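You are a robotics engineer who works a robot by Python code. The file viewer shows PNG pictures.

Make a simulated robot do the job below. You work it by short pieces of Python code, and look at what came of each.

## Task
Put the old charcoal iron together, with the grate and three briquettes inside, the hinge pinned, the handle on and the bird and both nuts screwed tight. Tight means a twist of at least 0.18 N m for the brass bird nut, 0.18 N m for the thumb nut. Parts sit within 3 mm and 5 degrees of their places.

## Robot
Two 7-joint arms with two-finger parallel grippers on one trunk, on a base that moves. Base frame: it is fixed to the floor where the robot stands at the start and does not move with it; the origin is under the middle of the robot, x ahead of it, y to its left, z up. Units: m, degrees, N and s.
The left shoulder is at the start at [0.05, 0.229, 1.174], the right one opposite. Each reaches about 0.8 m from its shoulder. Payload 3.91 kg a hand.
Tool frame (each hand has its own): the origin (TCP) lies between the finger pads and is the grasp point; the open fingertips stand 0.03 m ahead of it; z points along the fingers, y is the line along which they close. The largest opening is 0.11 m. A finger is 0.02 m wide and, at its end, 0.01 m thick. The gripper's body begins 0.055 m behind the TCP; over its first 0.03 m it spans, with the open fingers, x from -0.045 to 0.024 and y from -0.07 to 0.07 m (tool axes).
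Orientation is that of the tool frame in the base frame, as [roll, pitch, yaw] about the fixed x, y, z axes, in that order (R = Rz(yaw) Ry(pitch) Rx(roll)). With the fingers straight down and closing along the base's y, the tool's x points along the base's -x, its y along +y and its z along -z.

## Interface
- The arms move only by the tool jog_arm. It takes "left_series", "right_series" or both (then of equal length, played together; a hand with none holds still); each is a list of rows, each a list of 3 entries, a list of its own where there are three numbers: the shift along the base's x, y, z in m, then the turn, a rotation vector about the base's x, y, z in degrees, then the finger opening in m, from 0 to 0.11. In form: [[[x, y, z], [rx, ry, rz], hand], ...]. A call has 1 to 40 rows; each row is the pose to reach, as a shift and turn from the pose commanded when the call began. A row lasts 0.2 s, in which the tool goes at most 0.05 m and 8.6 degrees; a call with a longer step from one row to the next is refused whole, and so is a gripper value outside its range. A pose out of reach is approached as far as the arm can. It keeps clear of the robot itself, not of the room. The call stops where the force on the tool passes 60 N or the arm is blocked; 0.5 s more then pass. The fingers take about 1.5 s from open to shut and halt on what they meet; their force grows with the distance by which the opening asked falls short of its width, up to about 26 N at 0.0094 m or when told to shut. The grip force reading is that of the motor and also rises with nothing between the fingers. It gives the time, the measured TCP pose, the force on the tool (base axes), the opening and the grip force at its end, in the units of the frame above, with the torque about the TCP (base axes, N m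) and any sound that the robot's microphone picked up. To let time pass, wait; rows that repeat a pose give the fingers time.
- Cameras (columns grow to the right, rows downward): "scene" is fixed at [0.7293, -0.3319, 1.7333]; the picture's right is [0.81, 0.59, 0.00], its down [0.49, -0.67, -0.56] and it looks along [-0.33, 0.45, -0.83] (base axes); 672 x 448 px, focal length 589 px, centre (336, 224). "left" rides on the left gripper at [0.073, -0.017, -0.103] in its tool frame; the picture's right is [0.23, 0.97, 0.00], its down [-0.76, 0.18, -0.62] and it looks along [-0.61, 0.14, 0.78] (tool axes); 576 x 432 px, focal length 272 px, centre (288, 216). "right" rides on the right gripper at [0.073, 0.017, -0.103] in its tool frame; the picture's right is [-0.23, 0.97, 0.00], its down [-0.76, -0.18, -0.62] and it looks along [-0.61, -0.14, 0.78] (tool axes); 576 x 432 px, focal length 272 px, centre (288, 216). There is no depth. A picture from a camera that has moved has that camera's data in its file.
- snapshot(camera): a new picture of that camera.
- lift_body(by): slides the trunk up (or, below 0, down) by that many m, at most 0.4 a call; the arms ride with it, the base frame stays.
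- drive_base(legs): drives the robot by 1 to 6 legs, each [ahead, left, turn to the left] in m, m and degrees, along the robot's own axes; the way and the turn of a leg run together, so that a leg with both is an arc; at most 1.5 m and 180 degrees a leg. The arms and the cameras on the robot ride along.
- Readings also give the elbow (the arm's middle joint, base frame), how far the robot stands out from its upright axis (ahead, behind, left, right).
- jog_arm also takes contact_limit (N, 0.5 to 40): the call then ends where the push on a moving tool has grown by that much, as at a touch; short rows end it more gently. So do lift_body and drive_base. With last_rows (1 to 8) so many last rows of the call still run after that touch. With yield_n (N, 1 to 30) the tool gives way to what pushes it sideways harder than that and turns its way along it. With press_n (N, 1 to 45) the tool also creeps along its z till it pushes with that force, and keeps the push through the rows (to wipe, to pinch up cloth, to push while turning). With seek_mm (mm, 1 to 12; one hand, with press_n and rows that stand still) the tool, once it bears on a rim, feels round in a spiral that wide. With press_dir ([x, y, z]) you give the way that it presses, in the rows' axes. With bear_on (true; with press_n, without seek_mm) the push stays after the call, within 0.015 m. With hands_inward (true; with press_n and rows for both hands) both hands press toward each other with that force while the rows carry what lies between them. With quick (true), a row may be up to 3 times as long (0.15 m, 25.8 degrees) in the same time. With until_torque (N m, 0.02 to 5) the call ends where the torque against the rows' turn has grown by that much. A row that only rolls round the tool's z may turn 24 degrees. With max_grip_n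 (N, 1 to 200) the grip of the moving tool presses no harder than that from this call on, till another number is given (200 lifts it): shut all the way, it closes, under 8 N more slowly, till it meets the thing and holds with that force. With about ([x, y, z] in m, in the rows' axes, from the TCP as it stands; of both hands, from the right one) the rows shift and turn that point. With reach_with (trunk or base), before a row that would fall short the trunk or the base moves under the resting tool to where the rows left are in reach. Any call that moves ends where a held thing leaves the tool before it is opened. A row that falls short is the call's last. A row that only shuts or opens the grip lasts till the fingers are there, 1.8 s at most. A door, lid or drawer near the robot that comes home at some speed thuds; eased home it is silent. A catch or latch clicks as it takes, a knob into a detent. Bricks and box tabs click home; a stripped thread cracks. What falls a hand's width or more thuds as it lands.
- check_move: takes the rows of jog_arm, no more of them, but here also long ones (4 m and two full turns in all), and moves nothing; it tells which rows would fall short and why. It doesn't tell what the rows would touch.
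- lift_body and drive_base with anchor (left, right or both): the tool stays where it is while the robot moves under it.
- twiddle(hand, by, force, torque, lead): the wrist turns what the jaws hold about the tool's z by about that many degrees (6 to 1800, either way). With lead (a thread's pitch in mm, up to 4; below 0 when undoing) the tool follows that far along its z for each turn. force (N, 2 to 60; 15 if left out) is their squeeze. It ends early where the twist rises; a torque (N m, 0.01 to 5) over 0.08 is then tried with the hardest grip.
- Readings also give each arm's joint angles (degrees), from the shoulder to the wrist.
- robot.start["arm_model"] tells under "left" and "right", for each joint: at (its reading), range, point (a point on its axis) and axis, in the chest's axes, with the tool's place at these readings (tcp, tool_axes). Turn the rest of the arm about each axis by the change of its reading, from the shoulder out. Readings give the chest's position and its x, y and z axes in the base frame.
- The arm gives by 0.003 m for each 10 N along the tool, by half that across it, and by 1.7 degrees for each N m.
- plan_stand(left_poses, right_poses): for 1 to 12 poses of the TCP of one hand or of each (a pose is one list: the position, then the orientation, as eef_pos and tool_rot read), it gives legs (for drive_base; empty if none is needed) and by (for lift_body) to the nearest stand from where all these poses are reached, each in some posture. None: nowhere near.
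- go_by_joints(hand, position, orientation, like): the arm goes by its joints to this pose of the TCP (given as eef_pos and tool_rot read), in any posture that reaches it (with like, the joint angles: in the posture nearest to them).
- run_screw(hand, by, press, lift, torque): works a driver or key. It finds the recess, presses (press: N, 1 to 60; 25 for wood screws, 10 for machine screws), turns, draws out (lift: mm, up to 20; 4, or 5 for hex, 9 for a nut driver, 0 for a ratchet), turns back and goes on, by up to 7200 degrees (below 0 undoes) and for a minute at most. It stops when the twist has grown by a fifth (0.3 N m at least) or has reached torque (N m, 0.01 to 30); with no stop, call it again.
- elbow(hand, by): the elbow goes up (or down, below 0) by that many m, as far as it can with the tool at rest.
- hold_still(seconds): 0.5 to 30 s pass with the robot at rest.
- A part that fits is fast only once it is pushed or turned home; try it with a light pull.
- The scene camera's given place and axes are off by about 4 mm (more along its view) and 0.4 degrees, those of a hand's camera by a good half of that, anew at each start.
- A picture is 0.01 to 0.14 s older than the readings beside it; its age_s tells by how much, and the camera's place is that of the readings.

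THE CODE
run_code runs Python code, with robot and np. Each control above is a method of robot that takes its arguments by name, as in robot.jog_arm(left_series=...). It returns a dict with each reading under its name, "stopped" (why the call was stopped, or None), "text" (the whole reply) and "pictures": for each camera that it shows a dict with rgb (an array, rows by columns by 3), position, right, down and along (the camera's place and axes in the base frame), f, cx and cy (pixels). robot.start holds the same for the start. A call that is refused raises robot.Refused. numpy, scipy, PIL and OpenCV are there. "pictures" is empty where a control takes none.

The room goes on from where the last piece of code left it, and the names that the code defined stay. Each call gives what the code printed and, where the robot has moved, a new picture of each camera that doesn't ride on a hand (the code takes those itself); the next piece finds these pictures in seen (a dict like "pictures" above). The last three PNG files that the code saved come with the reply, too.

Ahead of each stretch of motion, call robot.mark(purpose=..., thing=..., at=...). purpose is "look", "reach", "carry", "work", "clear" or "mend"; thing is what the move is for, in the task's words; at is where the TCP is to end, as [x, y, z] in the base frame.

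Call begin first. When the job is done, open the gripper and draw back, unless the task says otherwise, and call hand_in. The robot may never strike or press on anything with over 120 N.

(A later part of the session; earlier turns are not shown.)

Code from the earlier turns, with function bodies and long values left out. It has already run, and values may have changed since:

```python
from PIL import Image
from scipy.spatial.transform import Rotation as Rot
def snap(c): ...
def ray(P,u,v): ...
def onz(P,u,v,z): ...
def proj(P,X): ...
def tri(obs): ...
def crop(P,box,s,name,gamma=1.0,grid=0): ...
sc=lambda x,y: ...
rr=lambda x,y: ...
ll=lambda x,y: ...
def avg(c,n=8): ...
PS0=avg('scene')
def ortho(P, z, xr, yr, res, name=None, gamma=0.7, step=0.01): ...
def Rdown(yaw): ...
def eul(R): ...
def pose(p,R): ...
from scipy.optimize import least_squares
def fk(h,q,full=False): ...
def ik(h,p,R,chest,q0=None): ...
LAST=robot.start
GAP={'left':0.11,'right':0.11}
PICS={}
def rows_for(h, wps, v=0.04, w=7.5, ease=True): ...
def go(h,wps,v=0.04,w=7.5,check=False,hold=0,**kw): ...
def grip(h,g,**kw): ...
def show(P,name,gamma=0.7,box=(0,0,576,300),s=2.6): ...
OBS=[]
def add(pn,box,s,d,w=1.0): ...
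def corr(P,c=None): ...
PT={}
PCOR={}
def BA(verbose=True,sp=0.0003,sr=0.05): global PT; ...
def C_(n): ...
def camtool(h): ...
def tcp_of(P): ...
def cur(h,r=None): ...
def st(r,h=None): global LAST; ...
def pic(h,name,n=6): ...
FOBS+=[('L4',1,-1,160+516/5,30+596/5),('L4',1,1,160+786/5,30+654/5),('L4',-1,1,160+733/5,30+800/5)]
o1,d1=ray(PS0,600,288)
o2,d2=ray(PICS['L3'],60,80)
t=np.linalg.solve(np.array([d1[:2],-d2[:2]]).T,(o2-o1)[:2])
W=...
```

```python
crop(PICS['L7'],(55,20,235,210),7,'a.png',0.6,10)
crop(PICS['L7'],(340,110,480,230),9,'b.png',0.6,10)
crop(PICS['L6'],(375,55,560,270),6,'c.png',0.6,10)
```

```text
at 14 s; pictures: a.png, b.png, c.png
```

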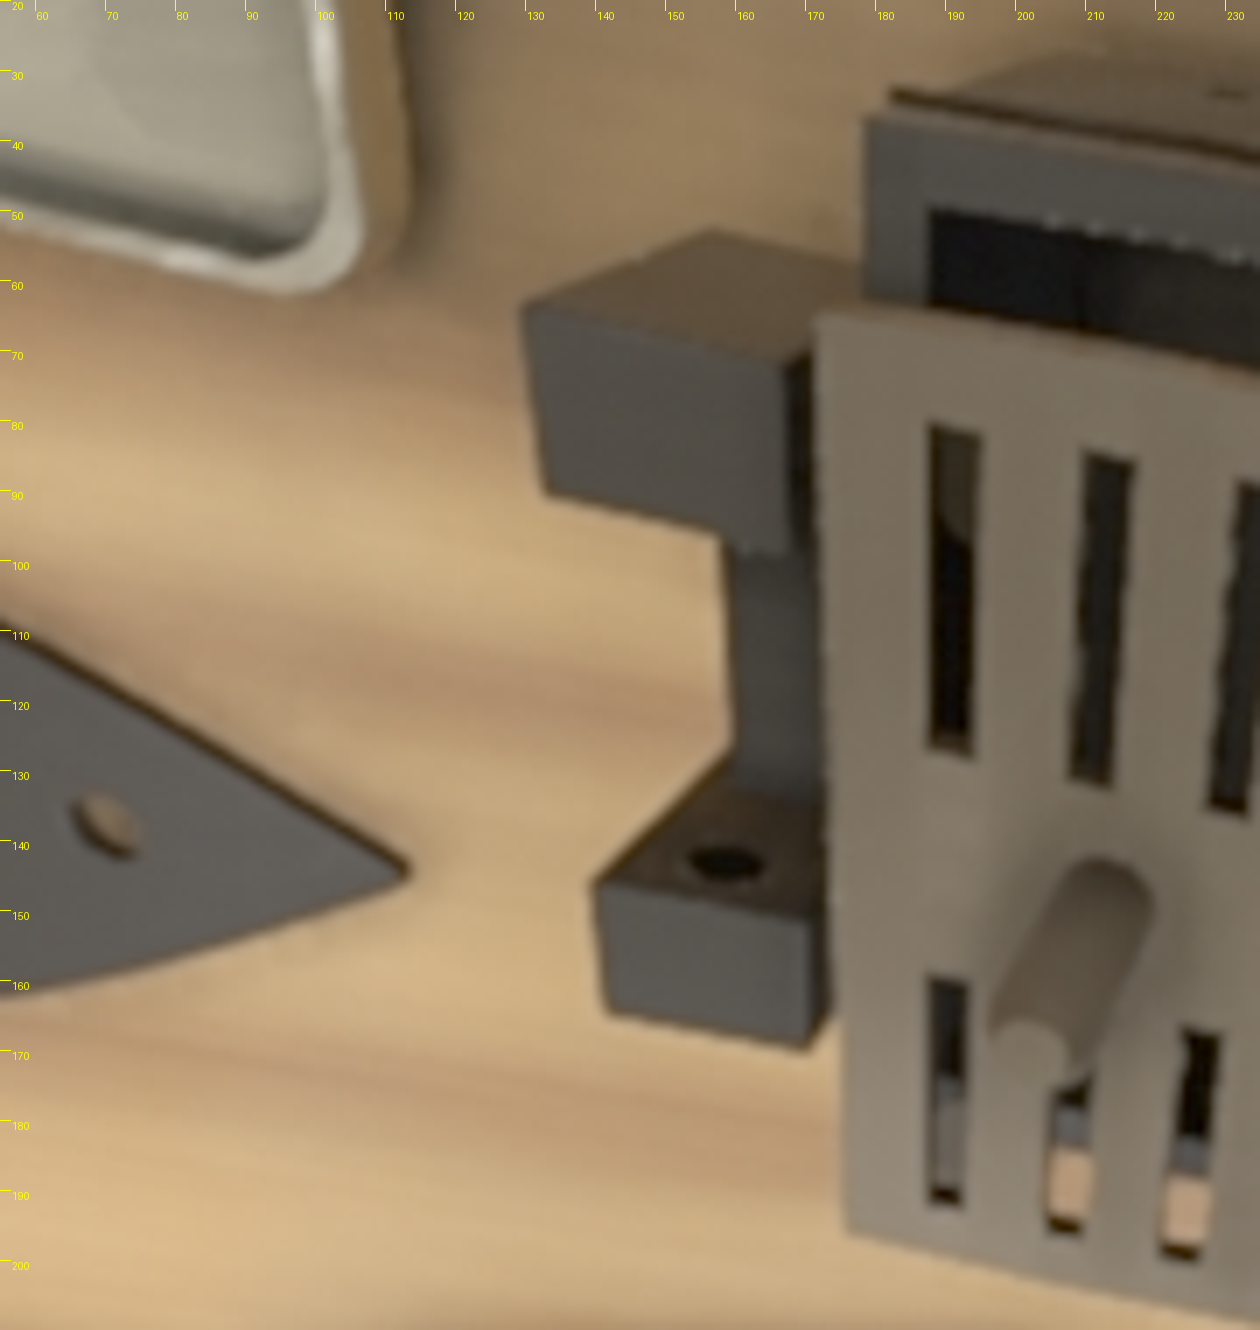

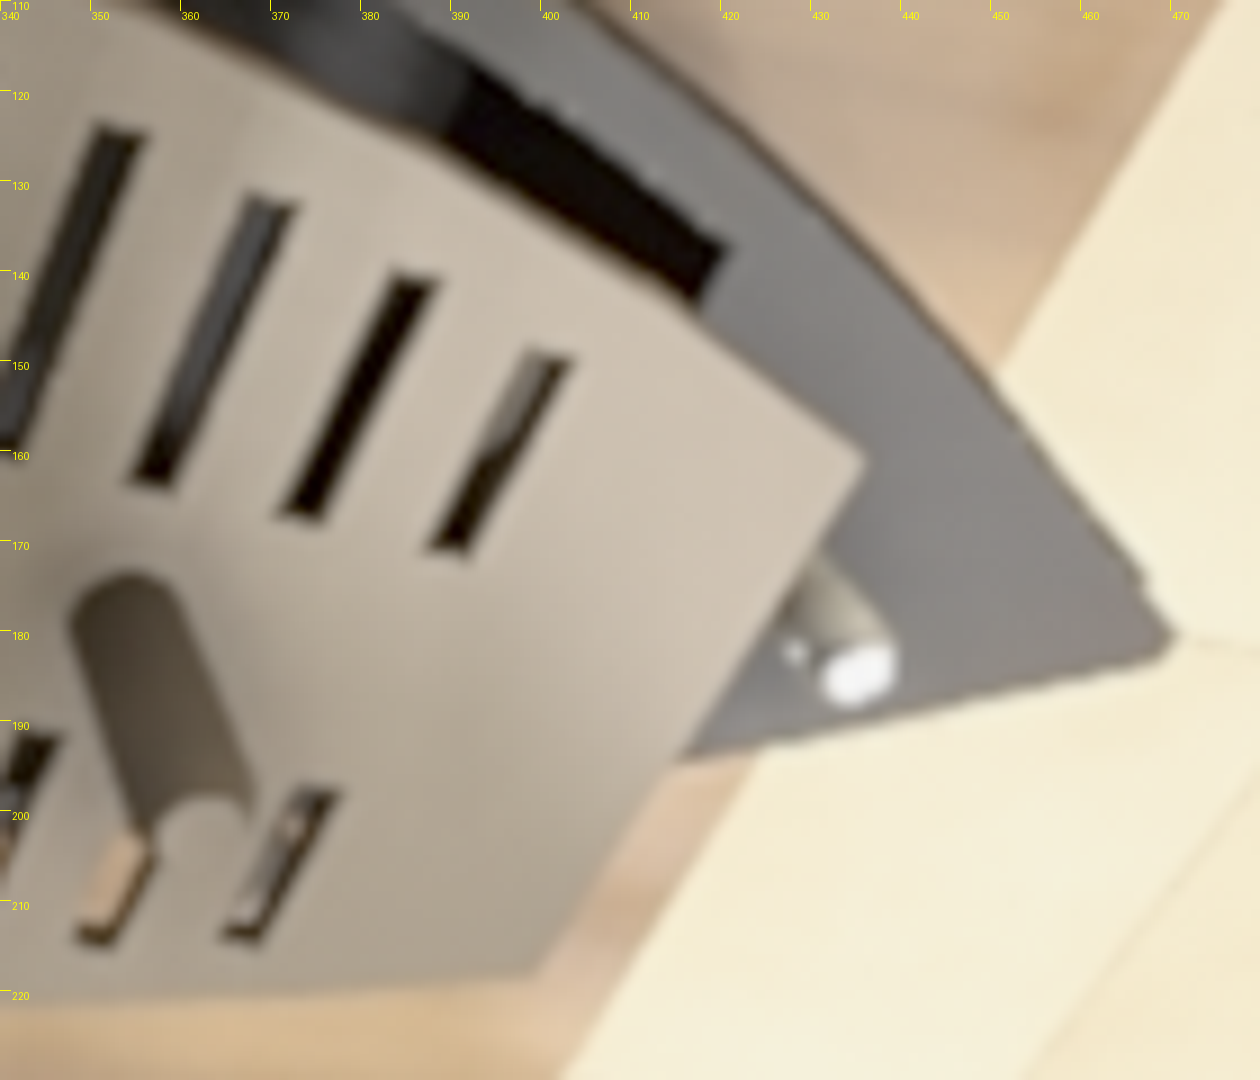

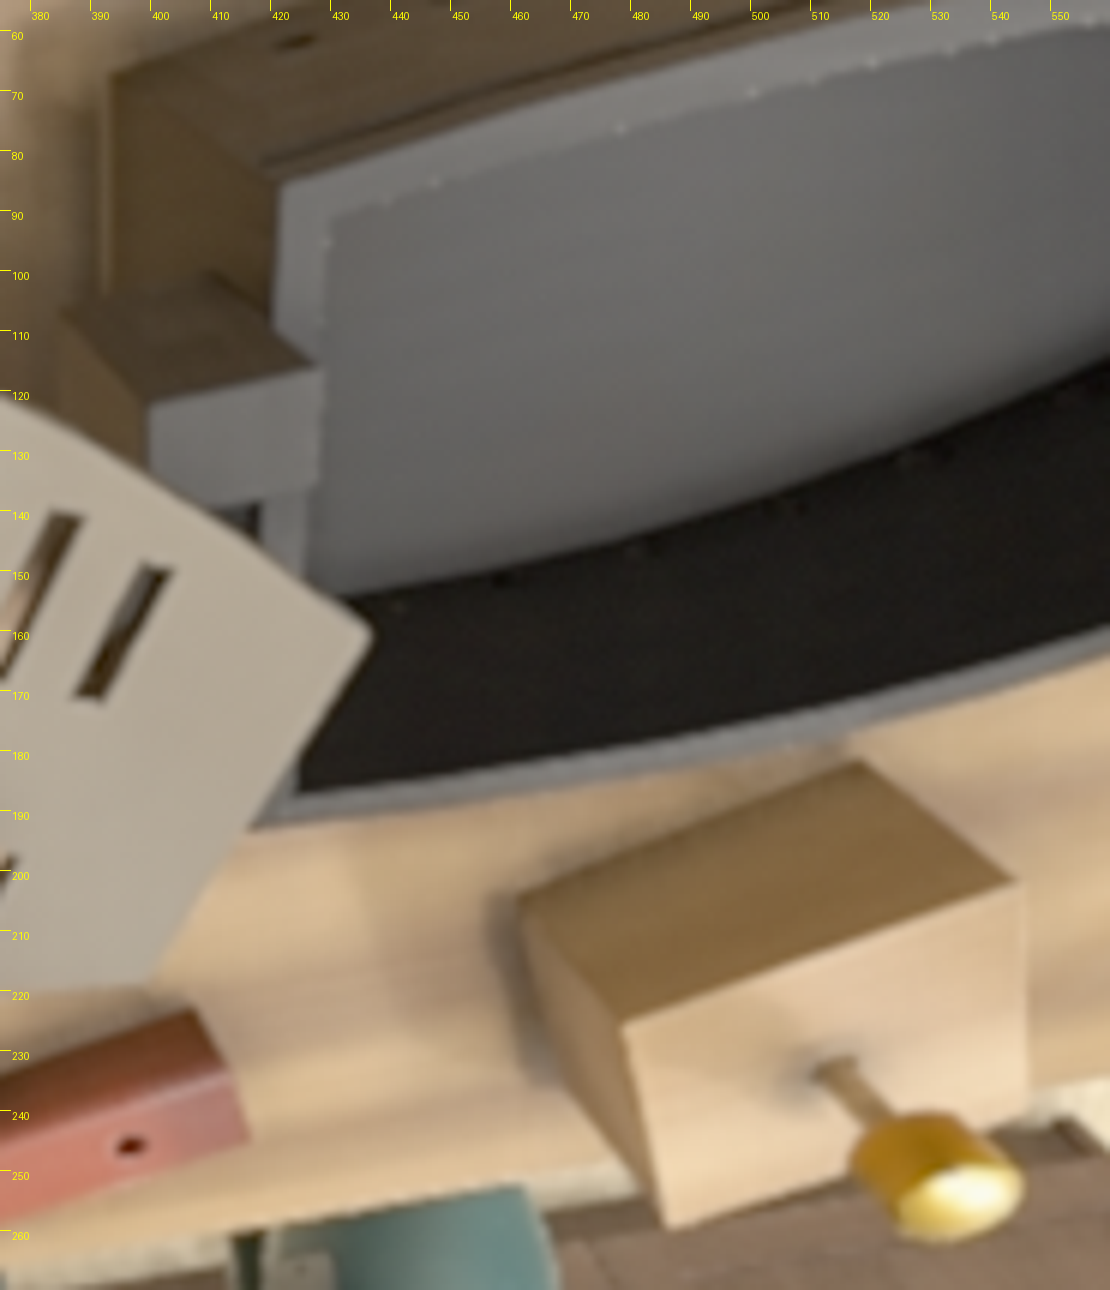

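```python
add('L7',(55,20),7,{'c2':(863,116),'ci2':(927,205),'l2bo':(520,305),'l2bi':(543,495),'l2fo':(784,363),'l1bi':(590,882),'l1bo':(605,1015),'l1fo':(808,1052),'l1fi':(808,921),'lidhole':(104,826)})
add('L7',(340,110),9,{'ci4':(737,243),'stud':(858,673),'nose':(1174,645)})
add('L6',(375,55),6,{'c2':(281,184),'ci2':(330,216),'l2bo':(146,405),'l2fo':(323,367),'l2fi':(316,489),'ci1':(296,796),'blkB':(1020,881),'blkC':(622,1027),'hh1':(131,1145),'pin':(957,1201)})
add('L6',(0,0),2.6,{'b2':(647,43)})
add('S0',(290,265),8,{'ci4':(413,968),'stud':(249,930),'nose':(119,1119)})
FOBS+=[('L7',1,-1,736/2.6,399/2.6),('L7',1,1,777/2.6,408/2.6)]
BA(['c1','c2','ci1','ci2','ci3','ci4','nose','stud','l1fo','l1bo','l1bi','l2fi','l2fo','l2bi','l2bo','b1','b2','b3','pin','gn1','gn2','gt1','gt2','p1','p2','p3'])
def fitpose(obs,X0,prior=(0.002,0.002,0.0005,2,2,3),about=None):
    # obs: list (Q,key,u,v); X0 dict of predicted world pts -> refined dict
    c=np.mean(list(X0.values()),0) if about is None else about
    def T(x,p): return c+x[:3]+Rot.from_rotvec(x[3:]).apply(p-c)
    pr=np.r_[prior[:3],np.radians(prior[3:])]
    f=lambda x:np.r_[np.ravel([(proj(Q,T(x,X0[k]))-[u,v])/0.5 for Q,k,u,v in obs]),x/pr]
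    s=least_squares(f,np.zeros(6),x_scale=0.001);print('fit',(s.x[:3]*1000).round(2),np.degrees(s.x[3:]).round(2),'res',(s.fun[:-6]*0.5).round(1))
    return {k:T(s.x,p) for k,p in X0.items()}
def carry(X,Pa,Pb): return {k:Pb['tp']+(Pb['tR']*Pa['tR'].inv()).apply(p-Pa['tp']) for k,p in X.items()}
G0={k:PT[k] for k in ['gn1','gn2','gt1','gt2','p1','p2','p3']}
Q=C_('L7')
G7=fitpose([(Q,'gt2',55+812/7,20+315/7),(Q,'gt1',55+843/7,20+1235/7),(Q,'gn2',340+870/9,110+458/9),(Q,'gn1',340+535/9,110+977/9),(Q,'p3',55+1030/7,20+1053/7),(Q,'p1',340+200/9,110+830/9)],carry(G0,PICS['L4'],PICS['L7']))
for a,b in (('gt2','ci2'),('gt1','ci1'),('gn2','ci4'),('gn1','ci3')): print(a,G7[a],PT[b],(PT[b]-G7[a])*1000)
```

```text
rms 0.2634059611052274 fg [-0.0004  0.0006 -0.0004] fres [ 0.5  0.2  1.1  0.3 -0.2  0.6 -0.2  0.1 -0.3 -0.6 -0.1 -0.3  0.1 -0.2 -0.1  0.1 -0.2  0.2  0.5  0.4 -0.9 -0.1 -0.2  0.1]
left [0.54 0.38 1.63] [-0.15  0.17 -0.09] sd [0.22 0.6  0.81] [0.08 0.06 0.07]
right [1.6  1.46 2.33] [-0.24 -0.01  0.14] sd [1.04 1.29 1.32] [0.18 0.14 0.14]
scene [-0.42 -1.71  2.07] [-0.3  -0.15 -0.12] sd [2.22 2.34 1.78] [0.14 0.14 0.09]
  out ('L2', 'l1bi') [-0.1 -1.1]
  out ('S0', 'l2fi') [ 0.1 -1.1]
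  out ('R0', 'b1') [-1.   0.4]
  out ('L6', 'ci1') [-1.   0.1]
c1 [0.5179 0.0432 0.9239]
c2 [0.6035 0.0389 0.9237]
ci1 [0.5225 0.0374 0.9249]
ci2 [0.5987 0.0341 0.9243]
ci3 [ 0.5313 -0.1077  0.9255]
ci4 [ 0.5763 -0.1106  0.9261]
nose [ 0.5512 -0.1613  0.9252]
stud [ 0.5526 -0.126   0.9414]
l1fo [0.532  0.0435 0.9399]
l1bo [0.5331 0.0609 0.9407]
l1bi [0.546  0.0604 0.9407]
l2fi [0.576  0.0416 0.9408]
l2fo [0.5894 0.0406 0.9397]
l2bi [0.5772 0.059  0.94  ]
l2bo [0.5902 0.0584 0.94  ]
b1 [0.6111 0.1421 0.8969]
b2 [0.6686 0.1366 0.8973]
b3 [0.7188 0.1233 0.897 ]
pin [ 0.4159 -0.0651  0.9308]
gn1 [0.5829 0.3094 0.8688]
gn2 [0.5873 0.2666 0.8689]
gt1 [0.7241 0.3395 0.8686]
gt2 [0.7316 0.2651 0.8688]
p1 [0.6257 0.292  0.893 ]
p2 [0.6666 0.2958 0.9056]
p3 [0.7075 0.3001 0.893 ]
fit [ 0.19 -0.25 -0.03] [-0.09 -0.14  0.14] res [ 0.4 -0.6  0.4  0.3 -0.5 -0.2  0.3 -0.2 -0.6  0.4  0.   0.4]
gt2 [0.5965 0.0332 0.9535] [0.5987 0.0341 0.9243] [  2.1827   0.8437 -29.1381]
gt1 [0.5218 0.0369 0.9531] [0.5225 0.0374 0.9249] [  0.6613   0.5116 -28.2626]
gn2 [ 0.5735 -0.1093  0.9537] [ 0.5763 -0.1106  0.9261] [  2.7504  -1.346  -27.6156]
gn1 [ 0.5305 -0.1072  0.9535] [ 0.5313 -0.1077  0.9255] [  0.714   -0.4816 -28.033 ]
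at 14 s; pictures: none, as the robot has not moved
```

```python
def seg(h,wps,hold=0,**kw):
    # wps: (pos, Rot|None, step length[, gap])
    p0,R0=cur(h);p=p0;R=R0;g=GAP[h];rows=[]
    for wp in wps:
        q=np.array(wp[0],float);R1=wp[1] if wp[1] is not None else R;g1=wp[3] if len(wp)>3 else g
        n=max(1,int(np.ceil(max(np.linalg.norm(q-p)/wp[2],np.degrees((R1*R.inv()).magnitude())/8))));rv=(R1*R.inv()).as_rotvec()
        for i in range(1,n+1):
            rows.append([(p+(q-p)*i/n-p0).tolist(),(Rot.from_rotvec(rv*i/n)*R*R0.inv()).as_rotvec(degrees=True).tolist(),float(g+(g1-g)*i/n)])
        p,R,g=q,R1,g1
    rows+=[rows[-1]]*hold
    r=robot.jog_arm(**{h+'_series':rows},**kw);GAP[h]=g;return st(r,h)
# floor of the cavity: inner corner ci1 at its foot in the scene picture
o,d=ray(C_('S0'),290+625/8,265+312/8);t=((PT['ci1']-o)[:2]@d[:2])/(d[:2]@d[:2]);print('floor',o+t*d)
R=Rdown(176.85)
seg('left',[([0.5577,-0.0272,0.980],R,0.005),([0.5577,-0.0272,0.970],R,0.005),([0.5577,-0.0272,0.960],R,0.002),([0.5577,-0.0272,0.922],R,0.005),([0.5577,-0.0272,0.906],R,0.0015)],contact_limit=4)
show(pic('left','L8'),'a.png',0.6)
```

```text
floor [0.5226 0.0375 0.8728]
left pos [ 0.5595 -0.0285  0.9673] rot [179.81   0.25  -3.28] F [-2.7, -1.2, -1.1] M [-0.08, 0.05, 0.02] gap 0.0078 grip 25.8 q [106.1, 47.4, -114.8, 100.0, -81.1, 75.5, 75.9]
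  t 16.4 stopped: stopped in row 11 (left hand): the force on the tool changed by as much as was asked; the commanded pose now lies on the row's line, as far along as the tool got
  > left joints allow a turn about the tool's z of: [240.0, -100.0]
  > stopped in row 11 (left hand): the force on the tool changed by as much as was asked; the commanded pose now lies on the row's line, as far along as the tool got
at 16 s; pictures: scene, a.png
```

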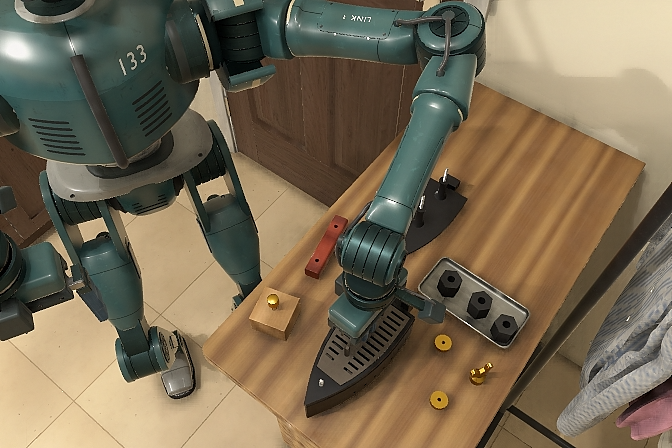

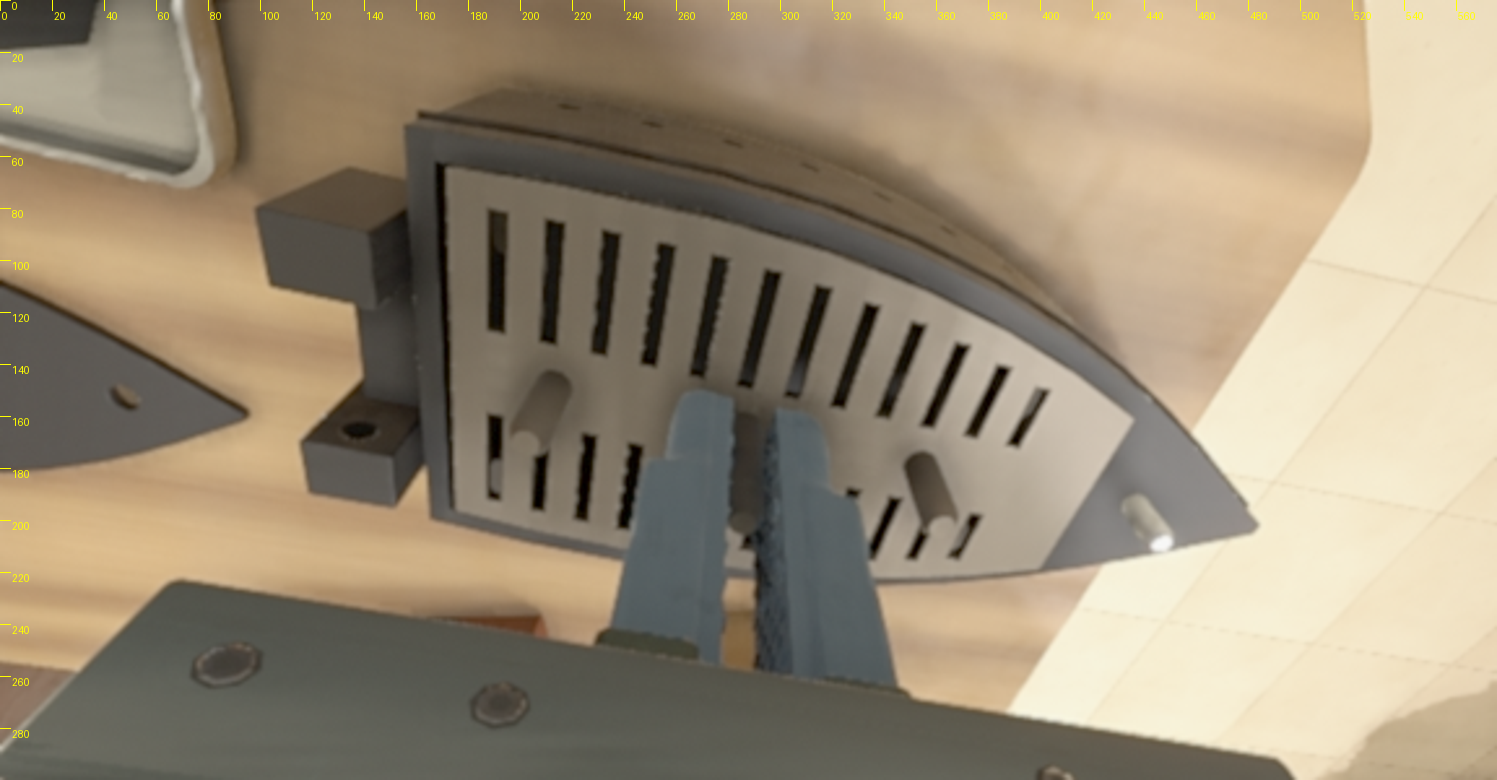

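```python
seg('left',[([0.5578,-0.0274,0.967],R,0.002),([0.5578,-0.0274,0.959],R,0.002),([0.5578,-0.0274,0.924],R,0.005),([0.5578,-0.0274,0.910],R,0.0015)],contact_limit=6)
show(pic('left','L9'),'a.png',0.6)
```

```text
left pos [ 0.5586 -0.0256  0.9189] rot [-179.99    0.05   -3.23] F [0.1, 0.5, -3.1] M [0.03, 0.01, 0.0] gap 0.0078 grip 26.4 q [100.8, 46.9, -116.5, 99.5, -85.5, 70.6, 76.9]
  t 21.1 stopped: stopped in row 21 (left hand): the force on the tool changed by as much as was asked; the commanded pose now lies on the row's line, as far along as the tool got
  > left joints allow a turn about the tool's z of: [250.0, -90.0]
  > stopped in row 21 (left hand): the force on the tool changed by as much as was asked; the commanded pose now lies on the row's line, as far along as the tool got
at 21 s; pictures: scene, a.png
```

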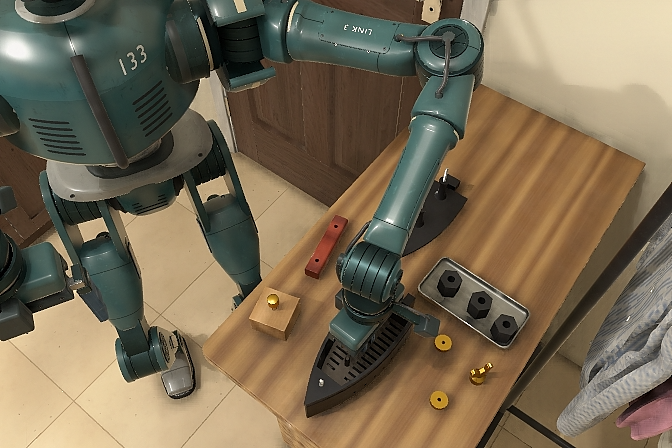

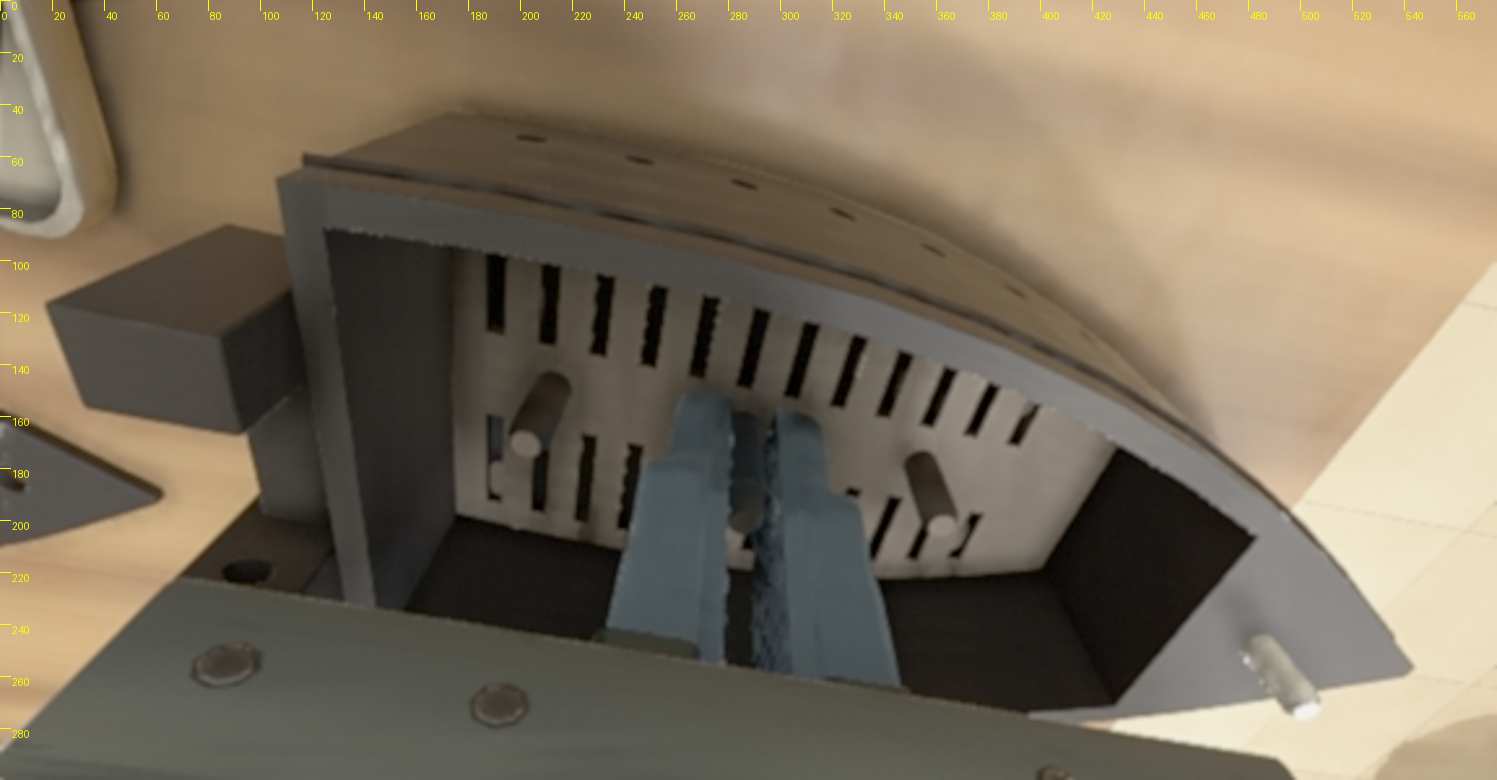

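```python
def pnp(n,d,s=2.6):
    Q=corr(PICS[n]);X=np.array([PT[k] for k in d]);uv=np.array(list(d.values()))/s
    f=lambda x:(proj(Q,X-x)-uv).ravel();r=least_squares(f,np.zeros(3),x_scale=0.001)
    print(n,'cam reading',PICS[n]['tp'],'by body',PICS[n]['tp']+r.x,'res',r.fun.round(1))
pnp('L8',{'c2':(404,125),'ci2':(436,162),'l2bo':(255,208),'l2bi':(269,285),'l2fo':(369,233),'l1bi':(300,441),'l1bo':(308,493),'l1fo':(395,507),'stud':(1161,542),'lidhole':(124,396)})
pnp('L9',{'c2':(276,179),'ci2':(324,227),'l2bo':(46,303),'l2bi':(85,407),'l2fo':(219,337),'ci4':(1258,537),'ci3':(1115,708),'stud':(1305,709)})
print(LAST['text'])
print(PCOR)
```

```text
L8 cam reading [ 0.5595 -0.0285  0.9673] by body [ 0.559  -0.0292  0.9668] res [-0.  -0.2 -0.8 -0.3 -0.2 -0.   0.5  0.5 -0.  -0.2 -0.6 -0.1  0.6 -0.1  0.3 -0.2  0.1  0.2  0.4  0.7]
L9 cam reading [ 0.5586 -0.0256  0.9189] by body [ 0.5581 -0.0267  0.9186] res [ 0.3 -0.7 -0.2  0.3 -0.3  0.2  0.6  0.1 -0.1 -0.2  0.9  0.  -2.  -0.6  0.3  0.9]
t: 21.1
left_eef_pos: [0.5567, -0.0282, 0.9187]
left_tool_rot: [-180.0, 0.0, -3.3]
left_force: [0.1, 0.5, -3.1]
left_moment: [0.03, 0.01, 0.0]
left_finger_gap: 0.0078
left_gripper_force: 26.4
left_joint angles: [100.8, 46.9, -116.5, 99.5, -85.5, 70.6, 76.9]
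left_elbow: [0.4903, 0.2495, 1.2065]
right_eef_pos: [0.3099, -0.3069, 1.1419]
right_tool_rot: [179.9, 0.0, 149.9]
right_force: [-0.4, 0.7, -0.5]
right_moment: [0.01, 0.0, -0.01]
right_finger_gap: 0.1099
right_gripper_force: 0.1
right_joint angles: [100.3, 36.0, -72.5, 107.3, -74.2, 109.5, -104.5]
right_elbow: [0.098, -0.4945, 1.2251]
left joints allow a turn about the tool's z of: [250.0, -90.0]
trunk travel left (down, up): [-0.394, 0.109]
robot x, y, heading: [0.0315, 0.0024, -30.4]
stands out: [0.553, 0.295, 0.515, 0.461]
chest position: [0.0319, 0.0019, 1.1738]
chest axes: [[0.8653, -0.5013, -0.0001], [0.5013, 0.8653, -0.0001], [0.0002, 0.0, 1.0]]
stopped in row 21 (left hand): the force on the tool changed by as much as was asked; the commanded pose now lies on the row's line, as far along as the tool got
{'L0': array([-0.    , -0.    , -0.0001,  0.0002, -0.0002, -0.    ]), 'L1': array([ 0.0003, -0.    , -0.0001,  0.0003,  0.0006,  0.0006]), 'L2': array([-0.0002, -0.0002, -0.0001,  0.0002, -0.0002, -0.0004]), 'L3': array([-0.001 , -0.0001,  0.0002,  0.0002, -0.0012, -0.0003]), 'R0': array([ 0.    ,  0.    ,  0.    , -0.0001, -0.    ,  0.0001]), 'L4': array([ 0.0008,  0.0002,  0.    , -0.0003,  0.0008, -0.0002]), 'L6': array([ 0.0002,  0.    , -0.    , -0.0002,  0.0004,  0.0002]), 'L7': array([-0.0001, -0.0001, -0.0001,  0.0001, -0.0002,  0.0001])}
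at 21 s; pictures: none, as the robot has not moved
```

```python
add('L8',(0,0),2.6,{'c2':(404,125),'ci2':(436,162),'l2bo':(255,208),'l2bi':(269,285),'l2fo':(369,233),'l1bi':(300,441),'l1bo':(308,493),'l1fo':(395,507),'stud':(1161,542),'lidhole':(124,396),'nose':(1257,527),'hole1i':(358,430)})
add('L9',(0,0),2.6,{'c2':(276,179),'ci2':(324,227),'l2bo':(46,303),'l2bi':(85,407),'l2fo':(219,337),'l2fi':(243,434),'ci4':(1258,537),'ci3':(1115,708),'stud':(1305,709),'nose':(1411,671),'hole1i':(248,571)})
add('L7',(55,20),7,{'hole1i':(725,864)})
BA(['c1','c2','ci1','ci2','ci3','ci4','nose','stud','hole1i','b1','b2','b3'],sp=0.0005)
a=ortho(C_('S0'),0.897,(0.58,0.75),(0.09,0.18),0.00015,gamma=0.6);b=ortho(C_('L2'),0.897,(0.58,0.75),(0.09,0.18),0.00015,gamma=0.6)
Image.fromarray(np.hstack([np.array(a),np.array(b)])).save('a.png')
def intool(n,u,v,axis,val):
    P=PICS[n];o,d=ray(corr(P),u,v);o=P['tR'].inv().apply(o-P['tp']);d=P['tR'].inv().apply(d);return o+d*(val-o[axis])/d[axis]
for u,v in [(236,170),(224,173),(242,148),(204,233)]: print(intool('L4',u,v,0,0.008))
```

```text
rms 0.26304041530402245 fg [-0.0005  0.0004 -0.0005] fres [ 0.3  0.1  0.9  0.2 -0.   0.6 -0.1  0.1 -0.3 -0.7 -0.  -0.3  0.1 -0.2  0.1  0.  -0.3  0.1  0.4  0.3 -0.7 -0.1 -0.3  0. ]
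left [0.5  0.28 2.13] [-0.18  0.19 -0.13] sd [0.22 0.62 0.84] [0.08 0.07 0.07]
right [1.88 1.68 2.45] [-0.26  0.    0.09] sd [1.12 1.34 1.38] [0.18 0.14 0.13]
scene [-0.66 -1.95  3.27] [-0.32 -0.11 -0.16] sd [2.21 2.32 1.86] [0.14 0.14 0.09]
  out ('L2', 'l1bi') [-0.1 -1.2]
  out ('L1', 'ci3') [-1.   0.2]
  out ('R0', 'b1') [-1.   0.4]
  out ('L6', 'l2fi') [-0.7 -1.2]
  out ('L6', 'ci1') [-1.1  0.1]
c1 [0.5181 0.0434 0.9241]
c2 [0.6035 0.0392 0.9242]
ci1 [0.5227 0.0376 0.925 ]
ci2 [0.5988 0.0344 0.9245]
ci3 [ 0.5316 -0.1077  0.926 ]
ci4 [ 0.5761 -0.1101  0.9256]
nose [ 0.5513 -0.1606  0.9251]
stud [ 0.5526 -0.1256  0.9408]
hole1i [0.5452 0.0527 0.9321]
b1 [0.6112 0.1422 0.8971]
b2 [0.6685 0.1367 0.8977]
b3 [0.7187 0.1235 0.8972]
[ 0.008  -0.0248  0.0062]
[ 0.008  -0.0293  0.0017]
[ 0.008  -0.0251  0.0288]
[ 0.008  -0.0287 -0.0365]
at 21 s; pictures: a.png
```

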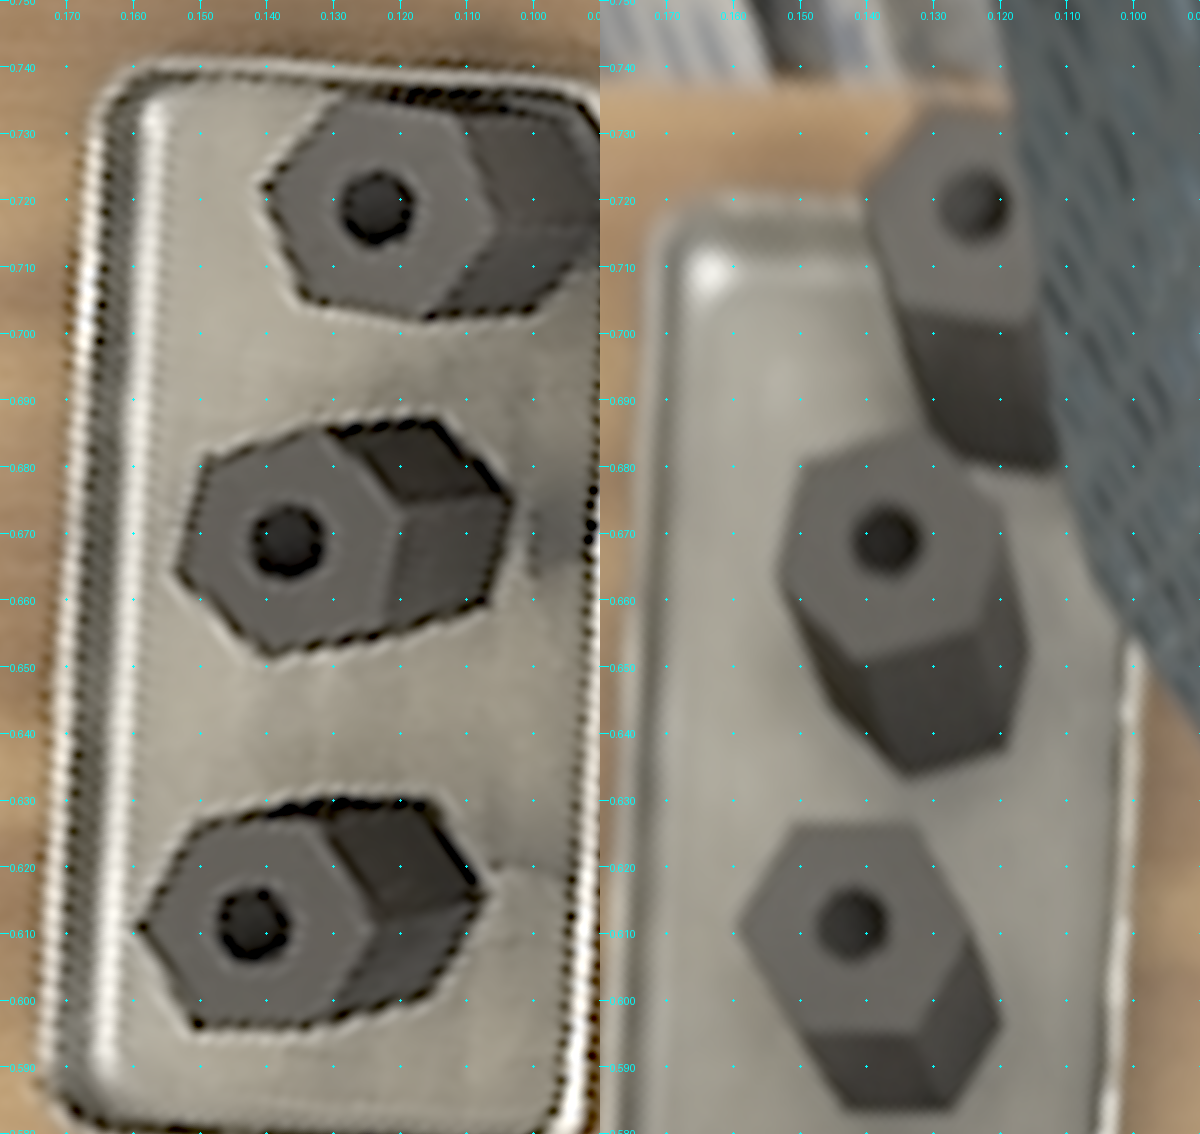

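```python
robot.mark(purpose='clear',thing='grate',at=[0.558,-0.027,0.985])
grip('left',0.022)
p,_=cur('left')
go('left',[([p[0],p[1],0.985],None,0.03)],v=0.025)
show(pic('left','L10'),'a.png',0.6)
robot.mark(purpose='reach',thing='first briquette',at=[0.6112,0.1422,0.913])
go('left',[([0.60,0.11,0.985],Rdown(153),0.046),([0.6112,0.1422,0.955],Rdown(151),0.046),([0.6112,0.1422,0.913],None)],v=0.03)
show(pic('left','L11'),'b.png',0.6)
crop(pic('scene','S11'),(290,265,430,425),7,'c.png',0.6,10)
```

```text
left pos [ 0.5587 -0.0258  0.919 ] rot [180.     0.03  -3.23] F [-0.2, -1.0, -1.0] M [-0.01, -0.02, 0.03] gap 0.0214 grip 0.1 q [100.8, 46.9, -116.4, 99.4, -85.5, 70.6, 76.9]
  t 21.6 stopped: None
  > left_mean force: [0.09, -0.24, -0.64]
  > right_mean force: [0.16, 0.05, -0.05]
  > left joints allow a turn about the tool's z of: [250.0, -90.0]
left pos [ 0.5574 -0.0261  0.984 ] rot [179.96  -0.04  -3.26] F [0.2, 0.4, 0.8] M [-0.02, 0.03, -0.04] gap 0.029 grip 0.1 q [107.0, 48.4, -112.6, 101.0, -80.7, 78.4, 76.3]
  t 22.8 stopped: None
  > left joints allow a turn about the tool's z of: [250.0, -100.0]
left pos [0.6085 0.1397 0.9135] rot [179.74  -0.19 -28.99] F [-0.8, -0.7, 0.4] M [0.01, 0.0, -0.02] gap 0.045 grip 0.1 q [104.4, 71.5, -120.3, 99.2, -88.0, 72.4, 27.3]
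  t 24.9 stopped: None
  > left joints allow a turn about the tool's z of: [200.0, -140.0]
at 25 s; pictures: scene, a.png, b.png, c.png
```

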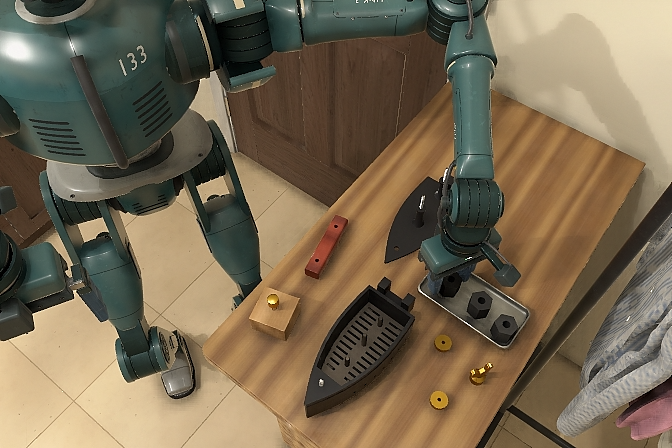

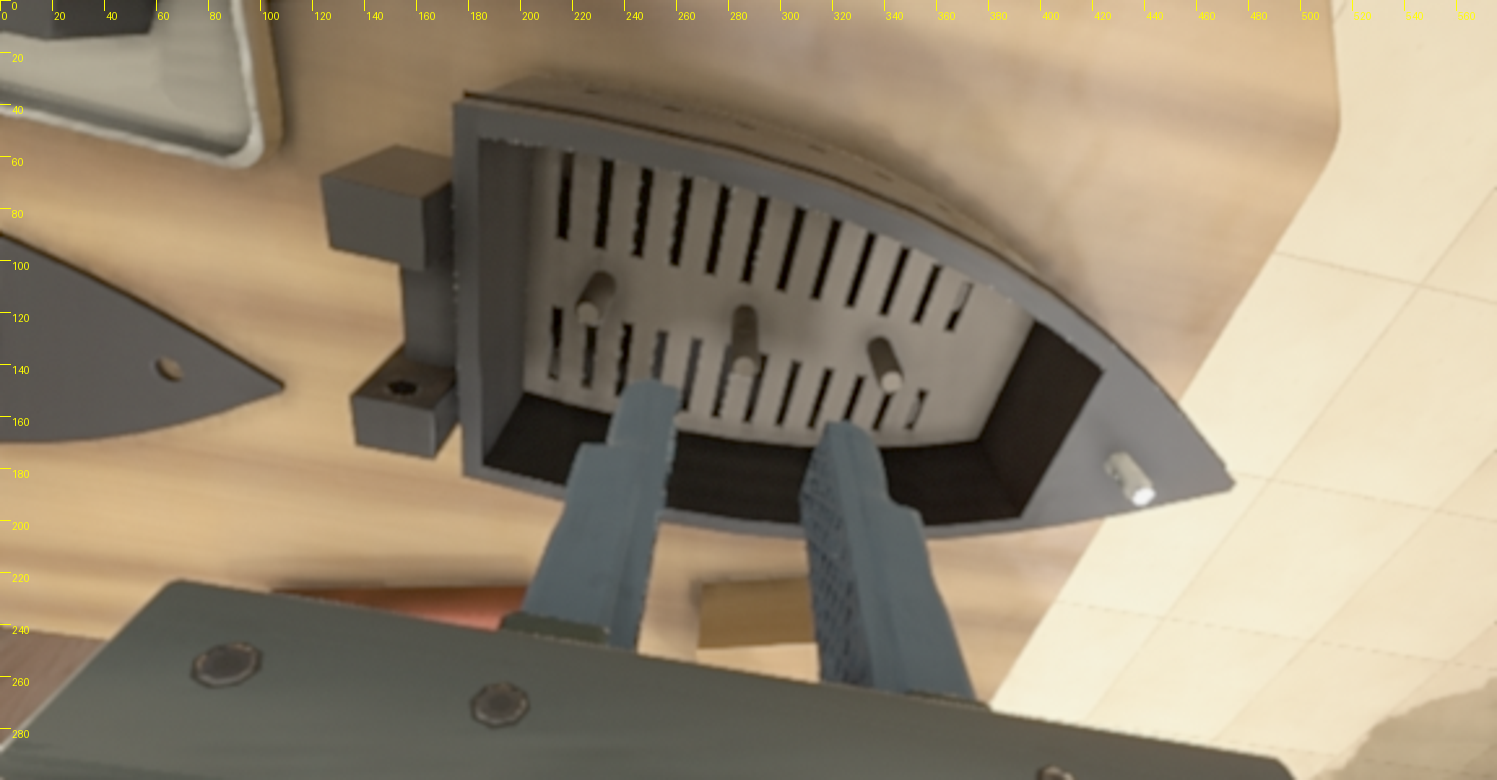

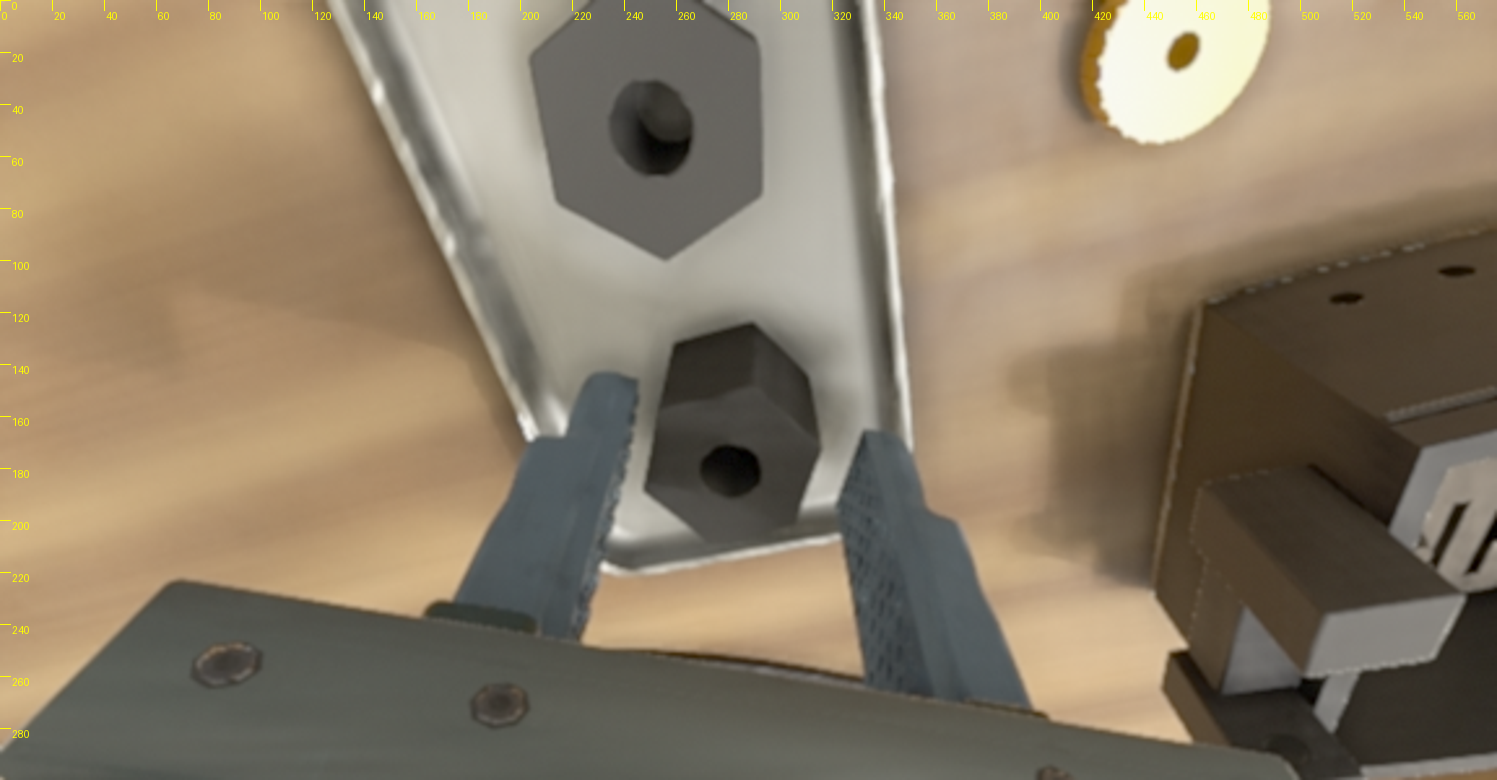

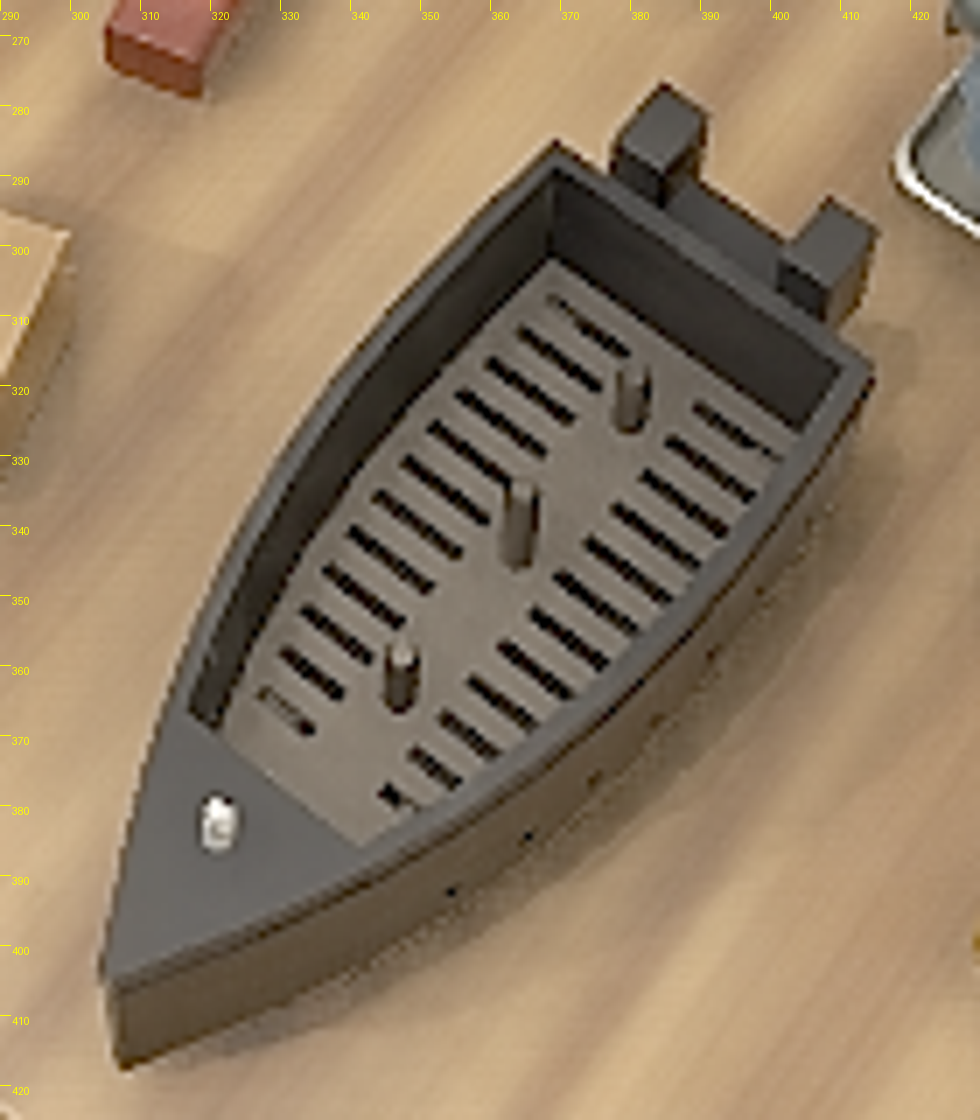

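```python
d11={'b1':(730,471),'b2':(651,127),'n1':(1183,51),'l2bo':(1323,614),'l2fo':(1467,595),'l2bi':(1306,676),'l2fi':(1434,661),'c2':(1422,448)}
pnp('L11',d11)
print(intool('L11',730/2.6,471/2.6,2,0.9135-0.8972),LAST['left_eef_pos'],LAST['chest position'])
d10={'c2':(452,101),'ci2':(478,139),'ci1':(483,464),'c1':(462,475),'ci4':(1106,371),'ci3':(1021,517),'stud':(1142,495),'nose':(1234,486),'l2bo':(319,176),'l2bi':(329,247),'l2fo':(421,197),'l1bi':(350,396),'l1bo':(356,445),'l1fo':(433,458),'l1fi':(432,412),'hole1i':(402,387),'lidhole':(168,369)}
pnp('L10',d10)
print(cur('left')[0])
crop(PICS['L10'],(200,80,400,190),7,'a.png',0.6,10)
```

```text
L11 cam reading [0.6085 0.1397 0.9135] by body [0.6088 0.1399 0.9123] res [-0.5  1.  -0.6  1.4  1.4 -1.2  1.6  0.8 -0.7 -0.6 -0.4  0.3 -1.8 -1.7  0.8  0.2]
[ 0.0009 -0.003   0.0163] [0.6081, 0.1397, 0.9136] [0.0313, 0.0026, 1.1729]
Traceback (most recent call last):
  File "code24", line 6, in <module>
    pnp('L10',d10)
    ~~~^^^^^^^^^^^
  File "code21", line 3, in pnp
    Q=corr(PICS[n]);X=np.array([PT[k] for k in d]);uv=np.array(list(d.values()))/s
                                ~~^^^
KeyError: 'l1fi'
at 25 s; pictures: none, as the robot has not moved
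```

```python
add('L10',(0,0),2.6,d10);add('L11',(0,0),2.6,d11)
add('L10',(0,0),2.6,{'q3':(588,313),'q2':(744,366),'q1':(891,382)})
add('L9',(0,0),2.6,{'q3':(525,443),'q2':(742,523),'q1':(942,524)},0.6)
add('S11',(290,265),7,{'q1':(402,655),'q2':(520,488),'q3':(633,374)},0.7)
BA(['q1','q2','q3','b1','b2','b3','n1'],sp=0.0005)
p,_=cur('left')
r=robot.jog_arm(left_series=[[[0.002,0.0022,0],[0,0,0],0.041],[[0.002,0.0022,0],[0,0,0],0.0]],max_grip_n=12);GAP['left']=0.0;st(r,'left')
robot.mark(purpose='carry',thing='first briquette',at=[0.5556,-0.068,0.932])
q=PT['q1']
go('left',[([0.611,0.14,0.975],Rdown(148)),([0.60,0.10,1.01],Rdown(135)),([0.56,-0.04,1.005],Rdown(92)),([q[0],q[1],0.985],Rdown(87)),([q[0],q[1],0.972],Rdown(87))],v=0.035)
show(pic('left','L12'),'a.png',0.6)
crop(PICS['L12'],(220,90,360,230),8,'b.png',0.55,10)
```

```text
rms 0.2861899059527189 fg [-0.0005  0.0004 -0.0005] fres [ 0.3  0.   0.9  0.1  0.   0.7 -0.1  0.2 -0.2 -0.7 -0.  -0.2  0.1 -0.2  0.2  0.  -0.3  0.1  0.4  0.3 -0.6 -0.  -0.3  0. ]
left [0.46 0.35 2.28] [-0.15  0.21 -0.16] sd [0.21 0.62 0.83] [0.07 0.06 0.07]
right [1.9  1.78 2.59] [-0.24 -0.    0.07] sd [1.11 1.34 1.39] [0.18 0.14 0.13]
scene [-0.49 -2.36  3.3 ] [-0.34 -0.13 -0.15] sd [2.19 2.25 1.79] [0.13 0.13 0.09]
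  out ('L2', 'l1bi') [-0.1 -1.4]
  out ('L2', 'l2fi') [-1.1 -0.7]
  out ('L1', 'ci3') [-1.   0.2]
  out ('R0', 'b1') [-1.2  0.4]
  out ('L6', 'ci1') [-1.2 -0. ]
  out ('L9', 'l2fi') [-0.4  1.2]
  out ('L10', 'ci2') [ 0.1 -1.1]
  out ('L11', 'l2fi') [-0.2 -0.9]
q1 [ 0.5554 -0.0668  0.9046]
q2 [ 0.5577 -0.0257  0.9169]
q3 [0.5594 0.0153 0.9041]
b1 [0.6112 0.1421 0.8968]
b2 [0.6687 0.1367 0.8971]
b3 [0.7187 0.1235 0.897 ]
n1 [0.6533 0.0525 0.8721]
left pos [0.6122 0.1426 0.913 ] rot [179.74  -0.36 -29.03] F [0.4, -0.2, -0.5] M [-0.01, -0.01, -0.03] gap 0.0319 grip 7.2 q [104.2, 71.5, -120.2, 98.5, -87.8, 72.5, 26.5]
  t 26.0 stopped: None
  > left joints allow a turn about the tool's z of: [200.0, -140.0]
left pos [0.5979 0.1021 1.0065] rot [-179.71    0.04  -45.34] F [0.5, 0.3, -0.2] M [-0.02, 0.01, -0.01] gap 0.0119 grip 0.0 q [111.7, 68.3, -112.6, 102.0, -83.1, 86.3, 16.7]
  t 27.6 stopped: stopped in row 5 (left hand): the held thing left the tool; the commanded pose is now the measured one
  > left joints allow a turn about the tool's z of: [180.0, -150.0]
  > stopped in row 5 (left hand): the held thing left the tool; the commanded pose is now the measured one
at 28 s; pictures: scene, a.png, b.png
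```

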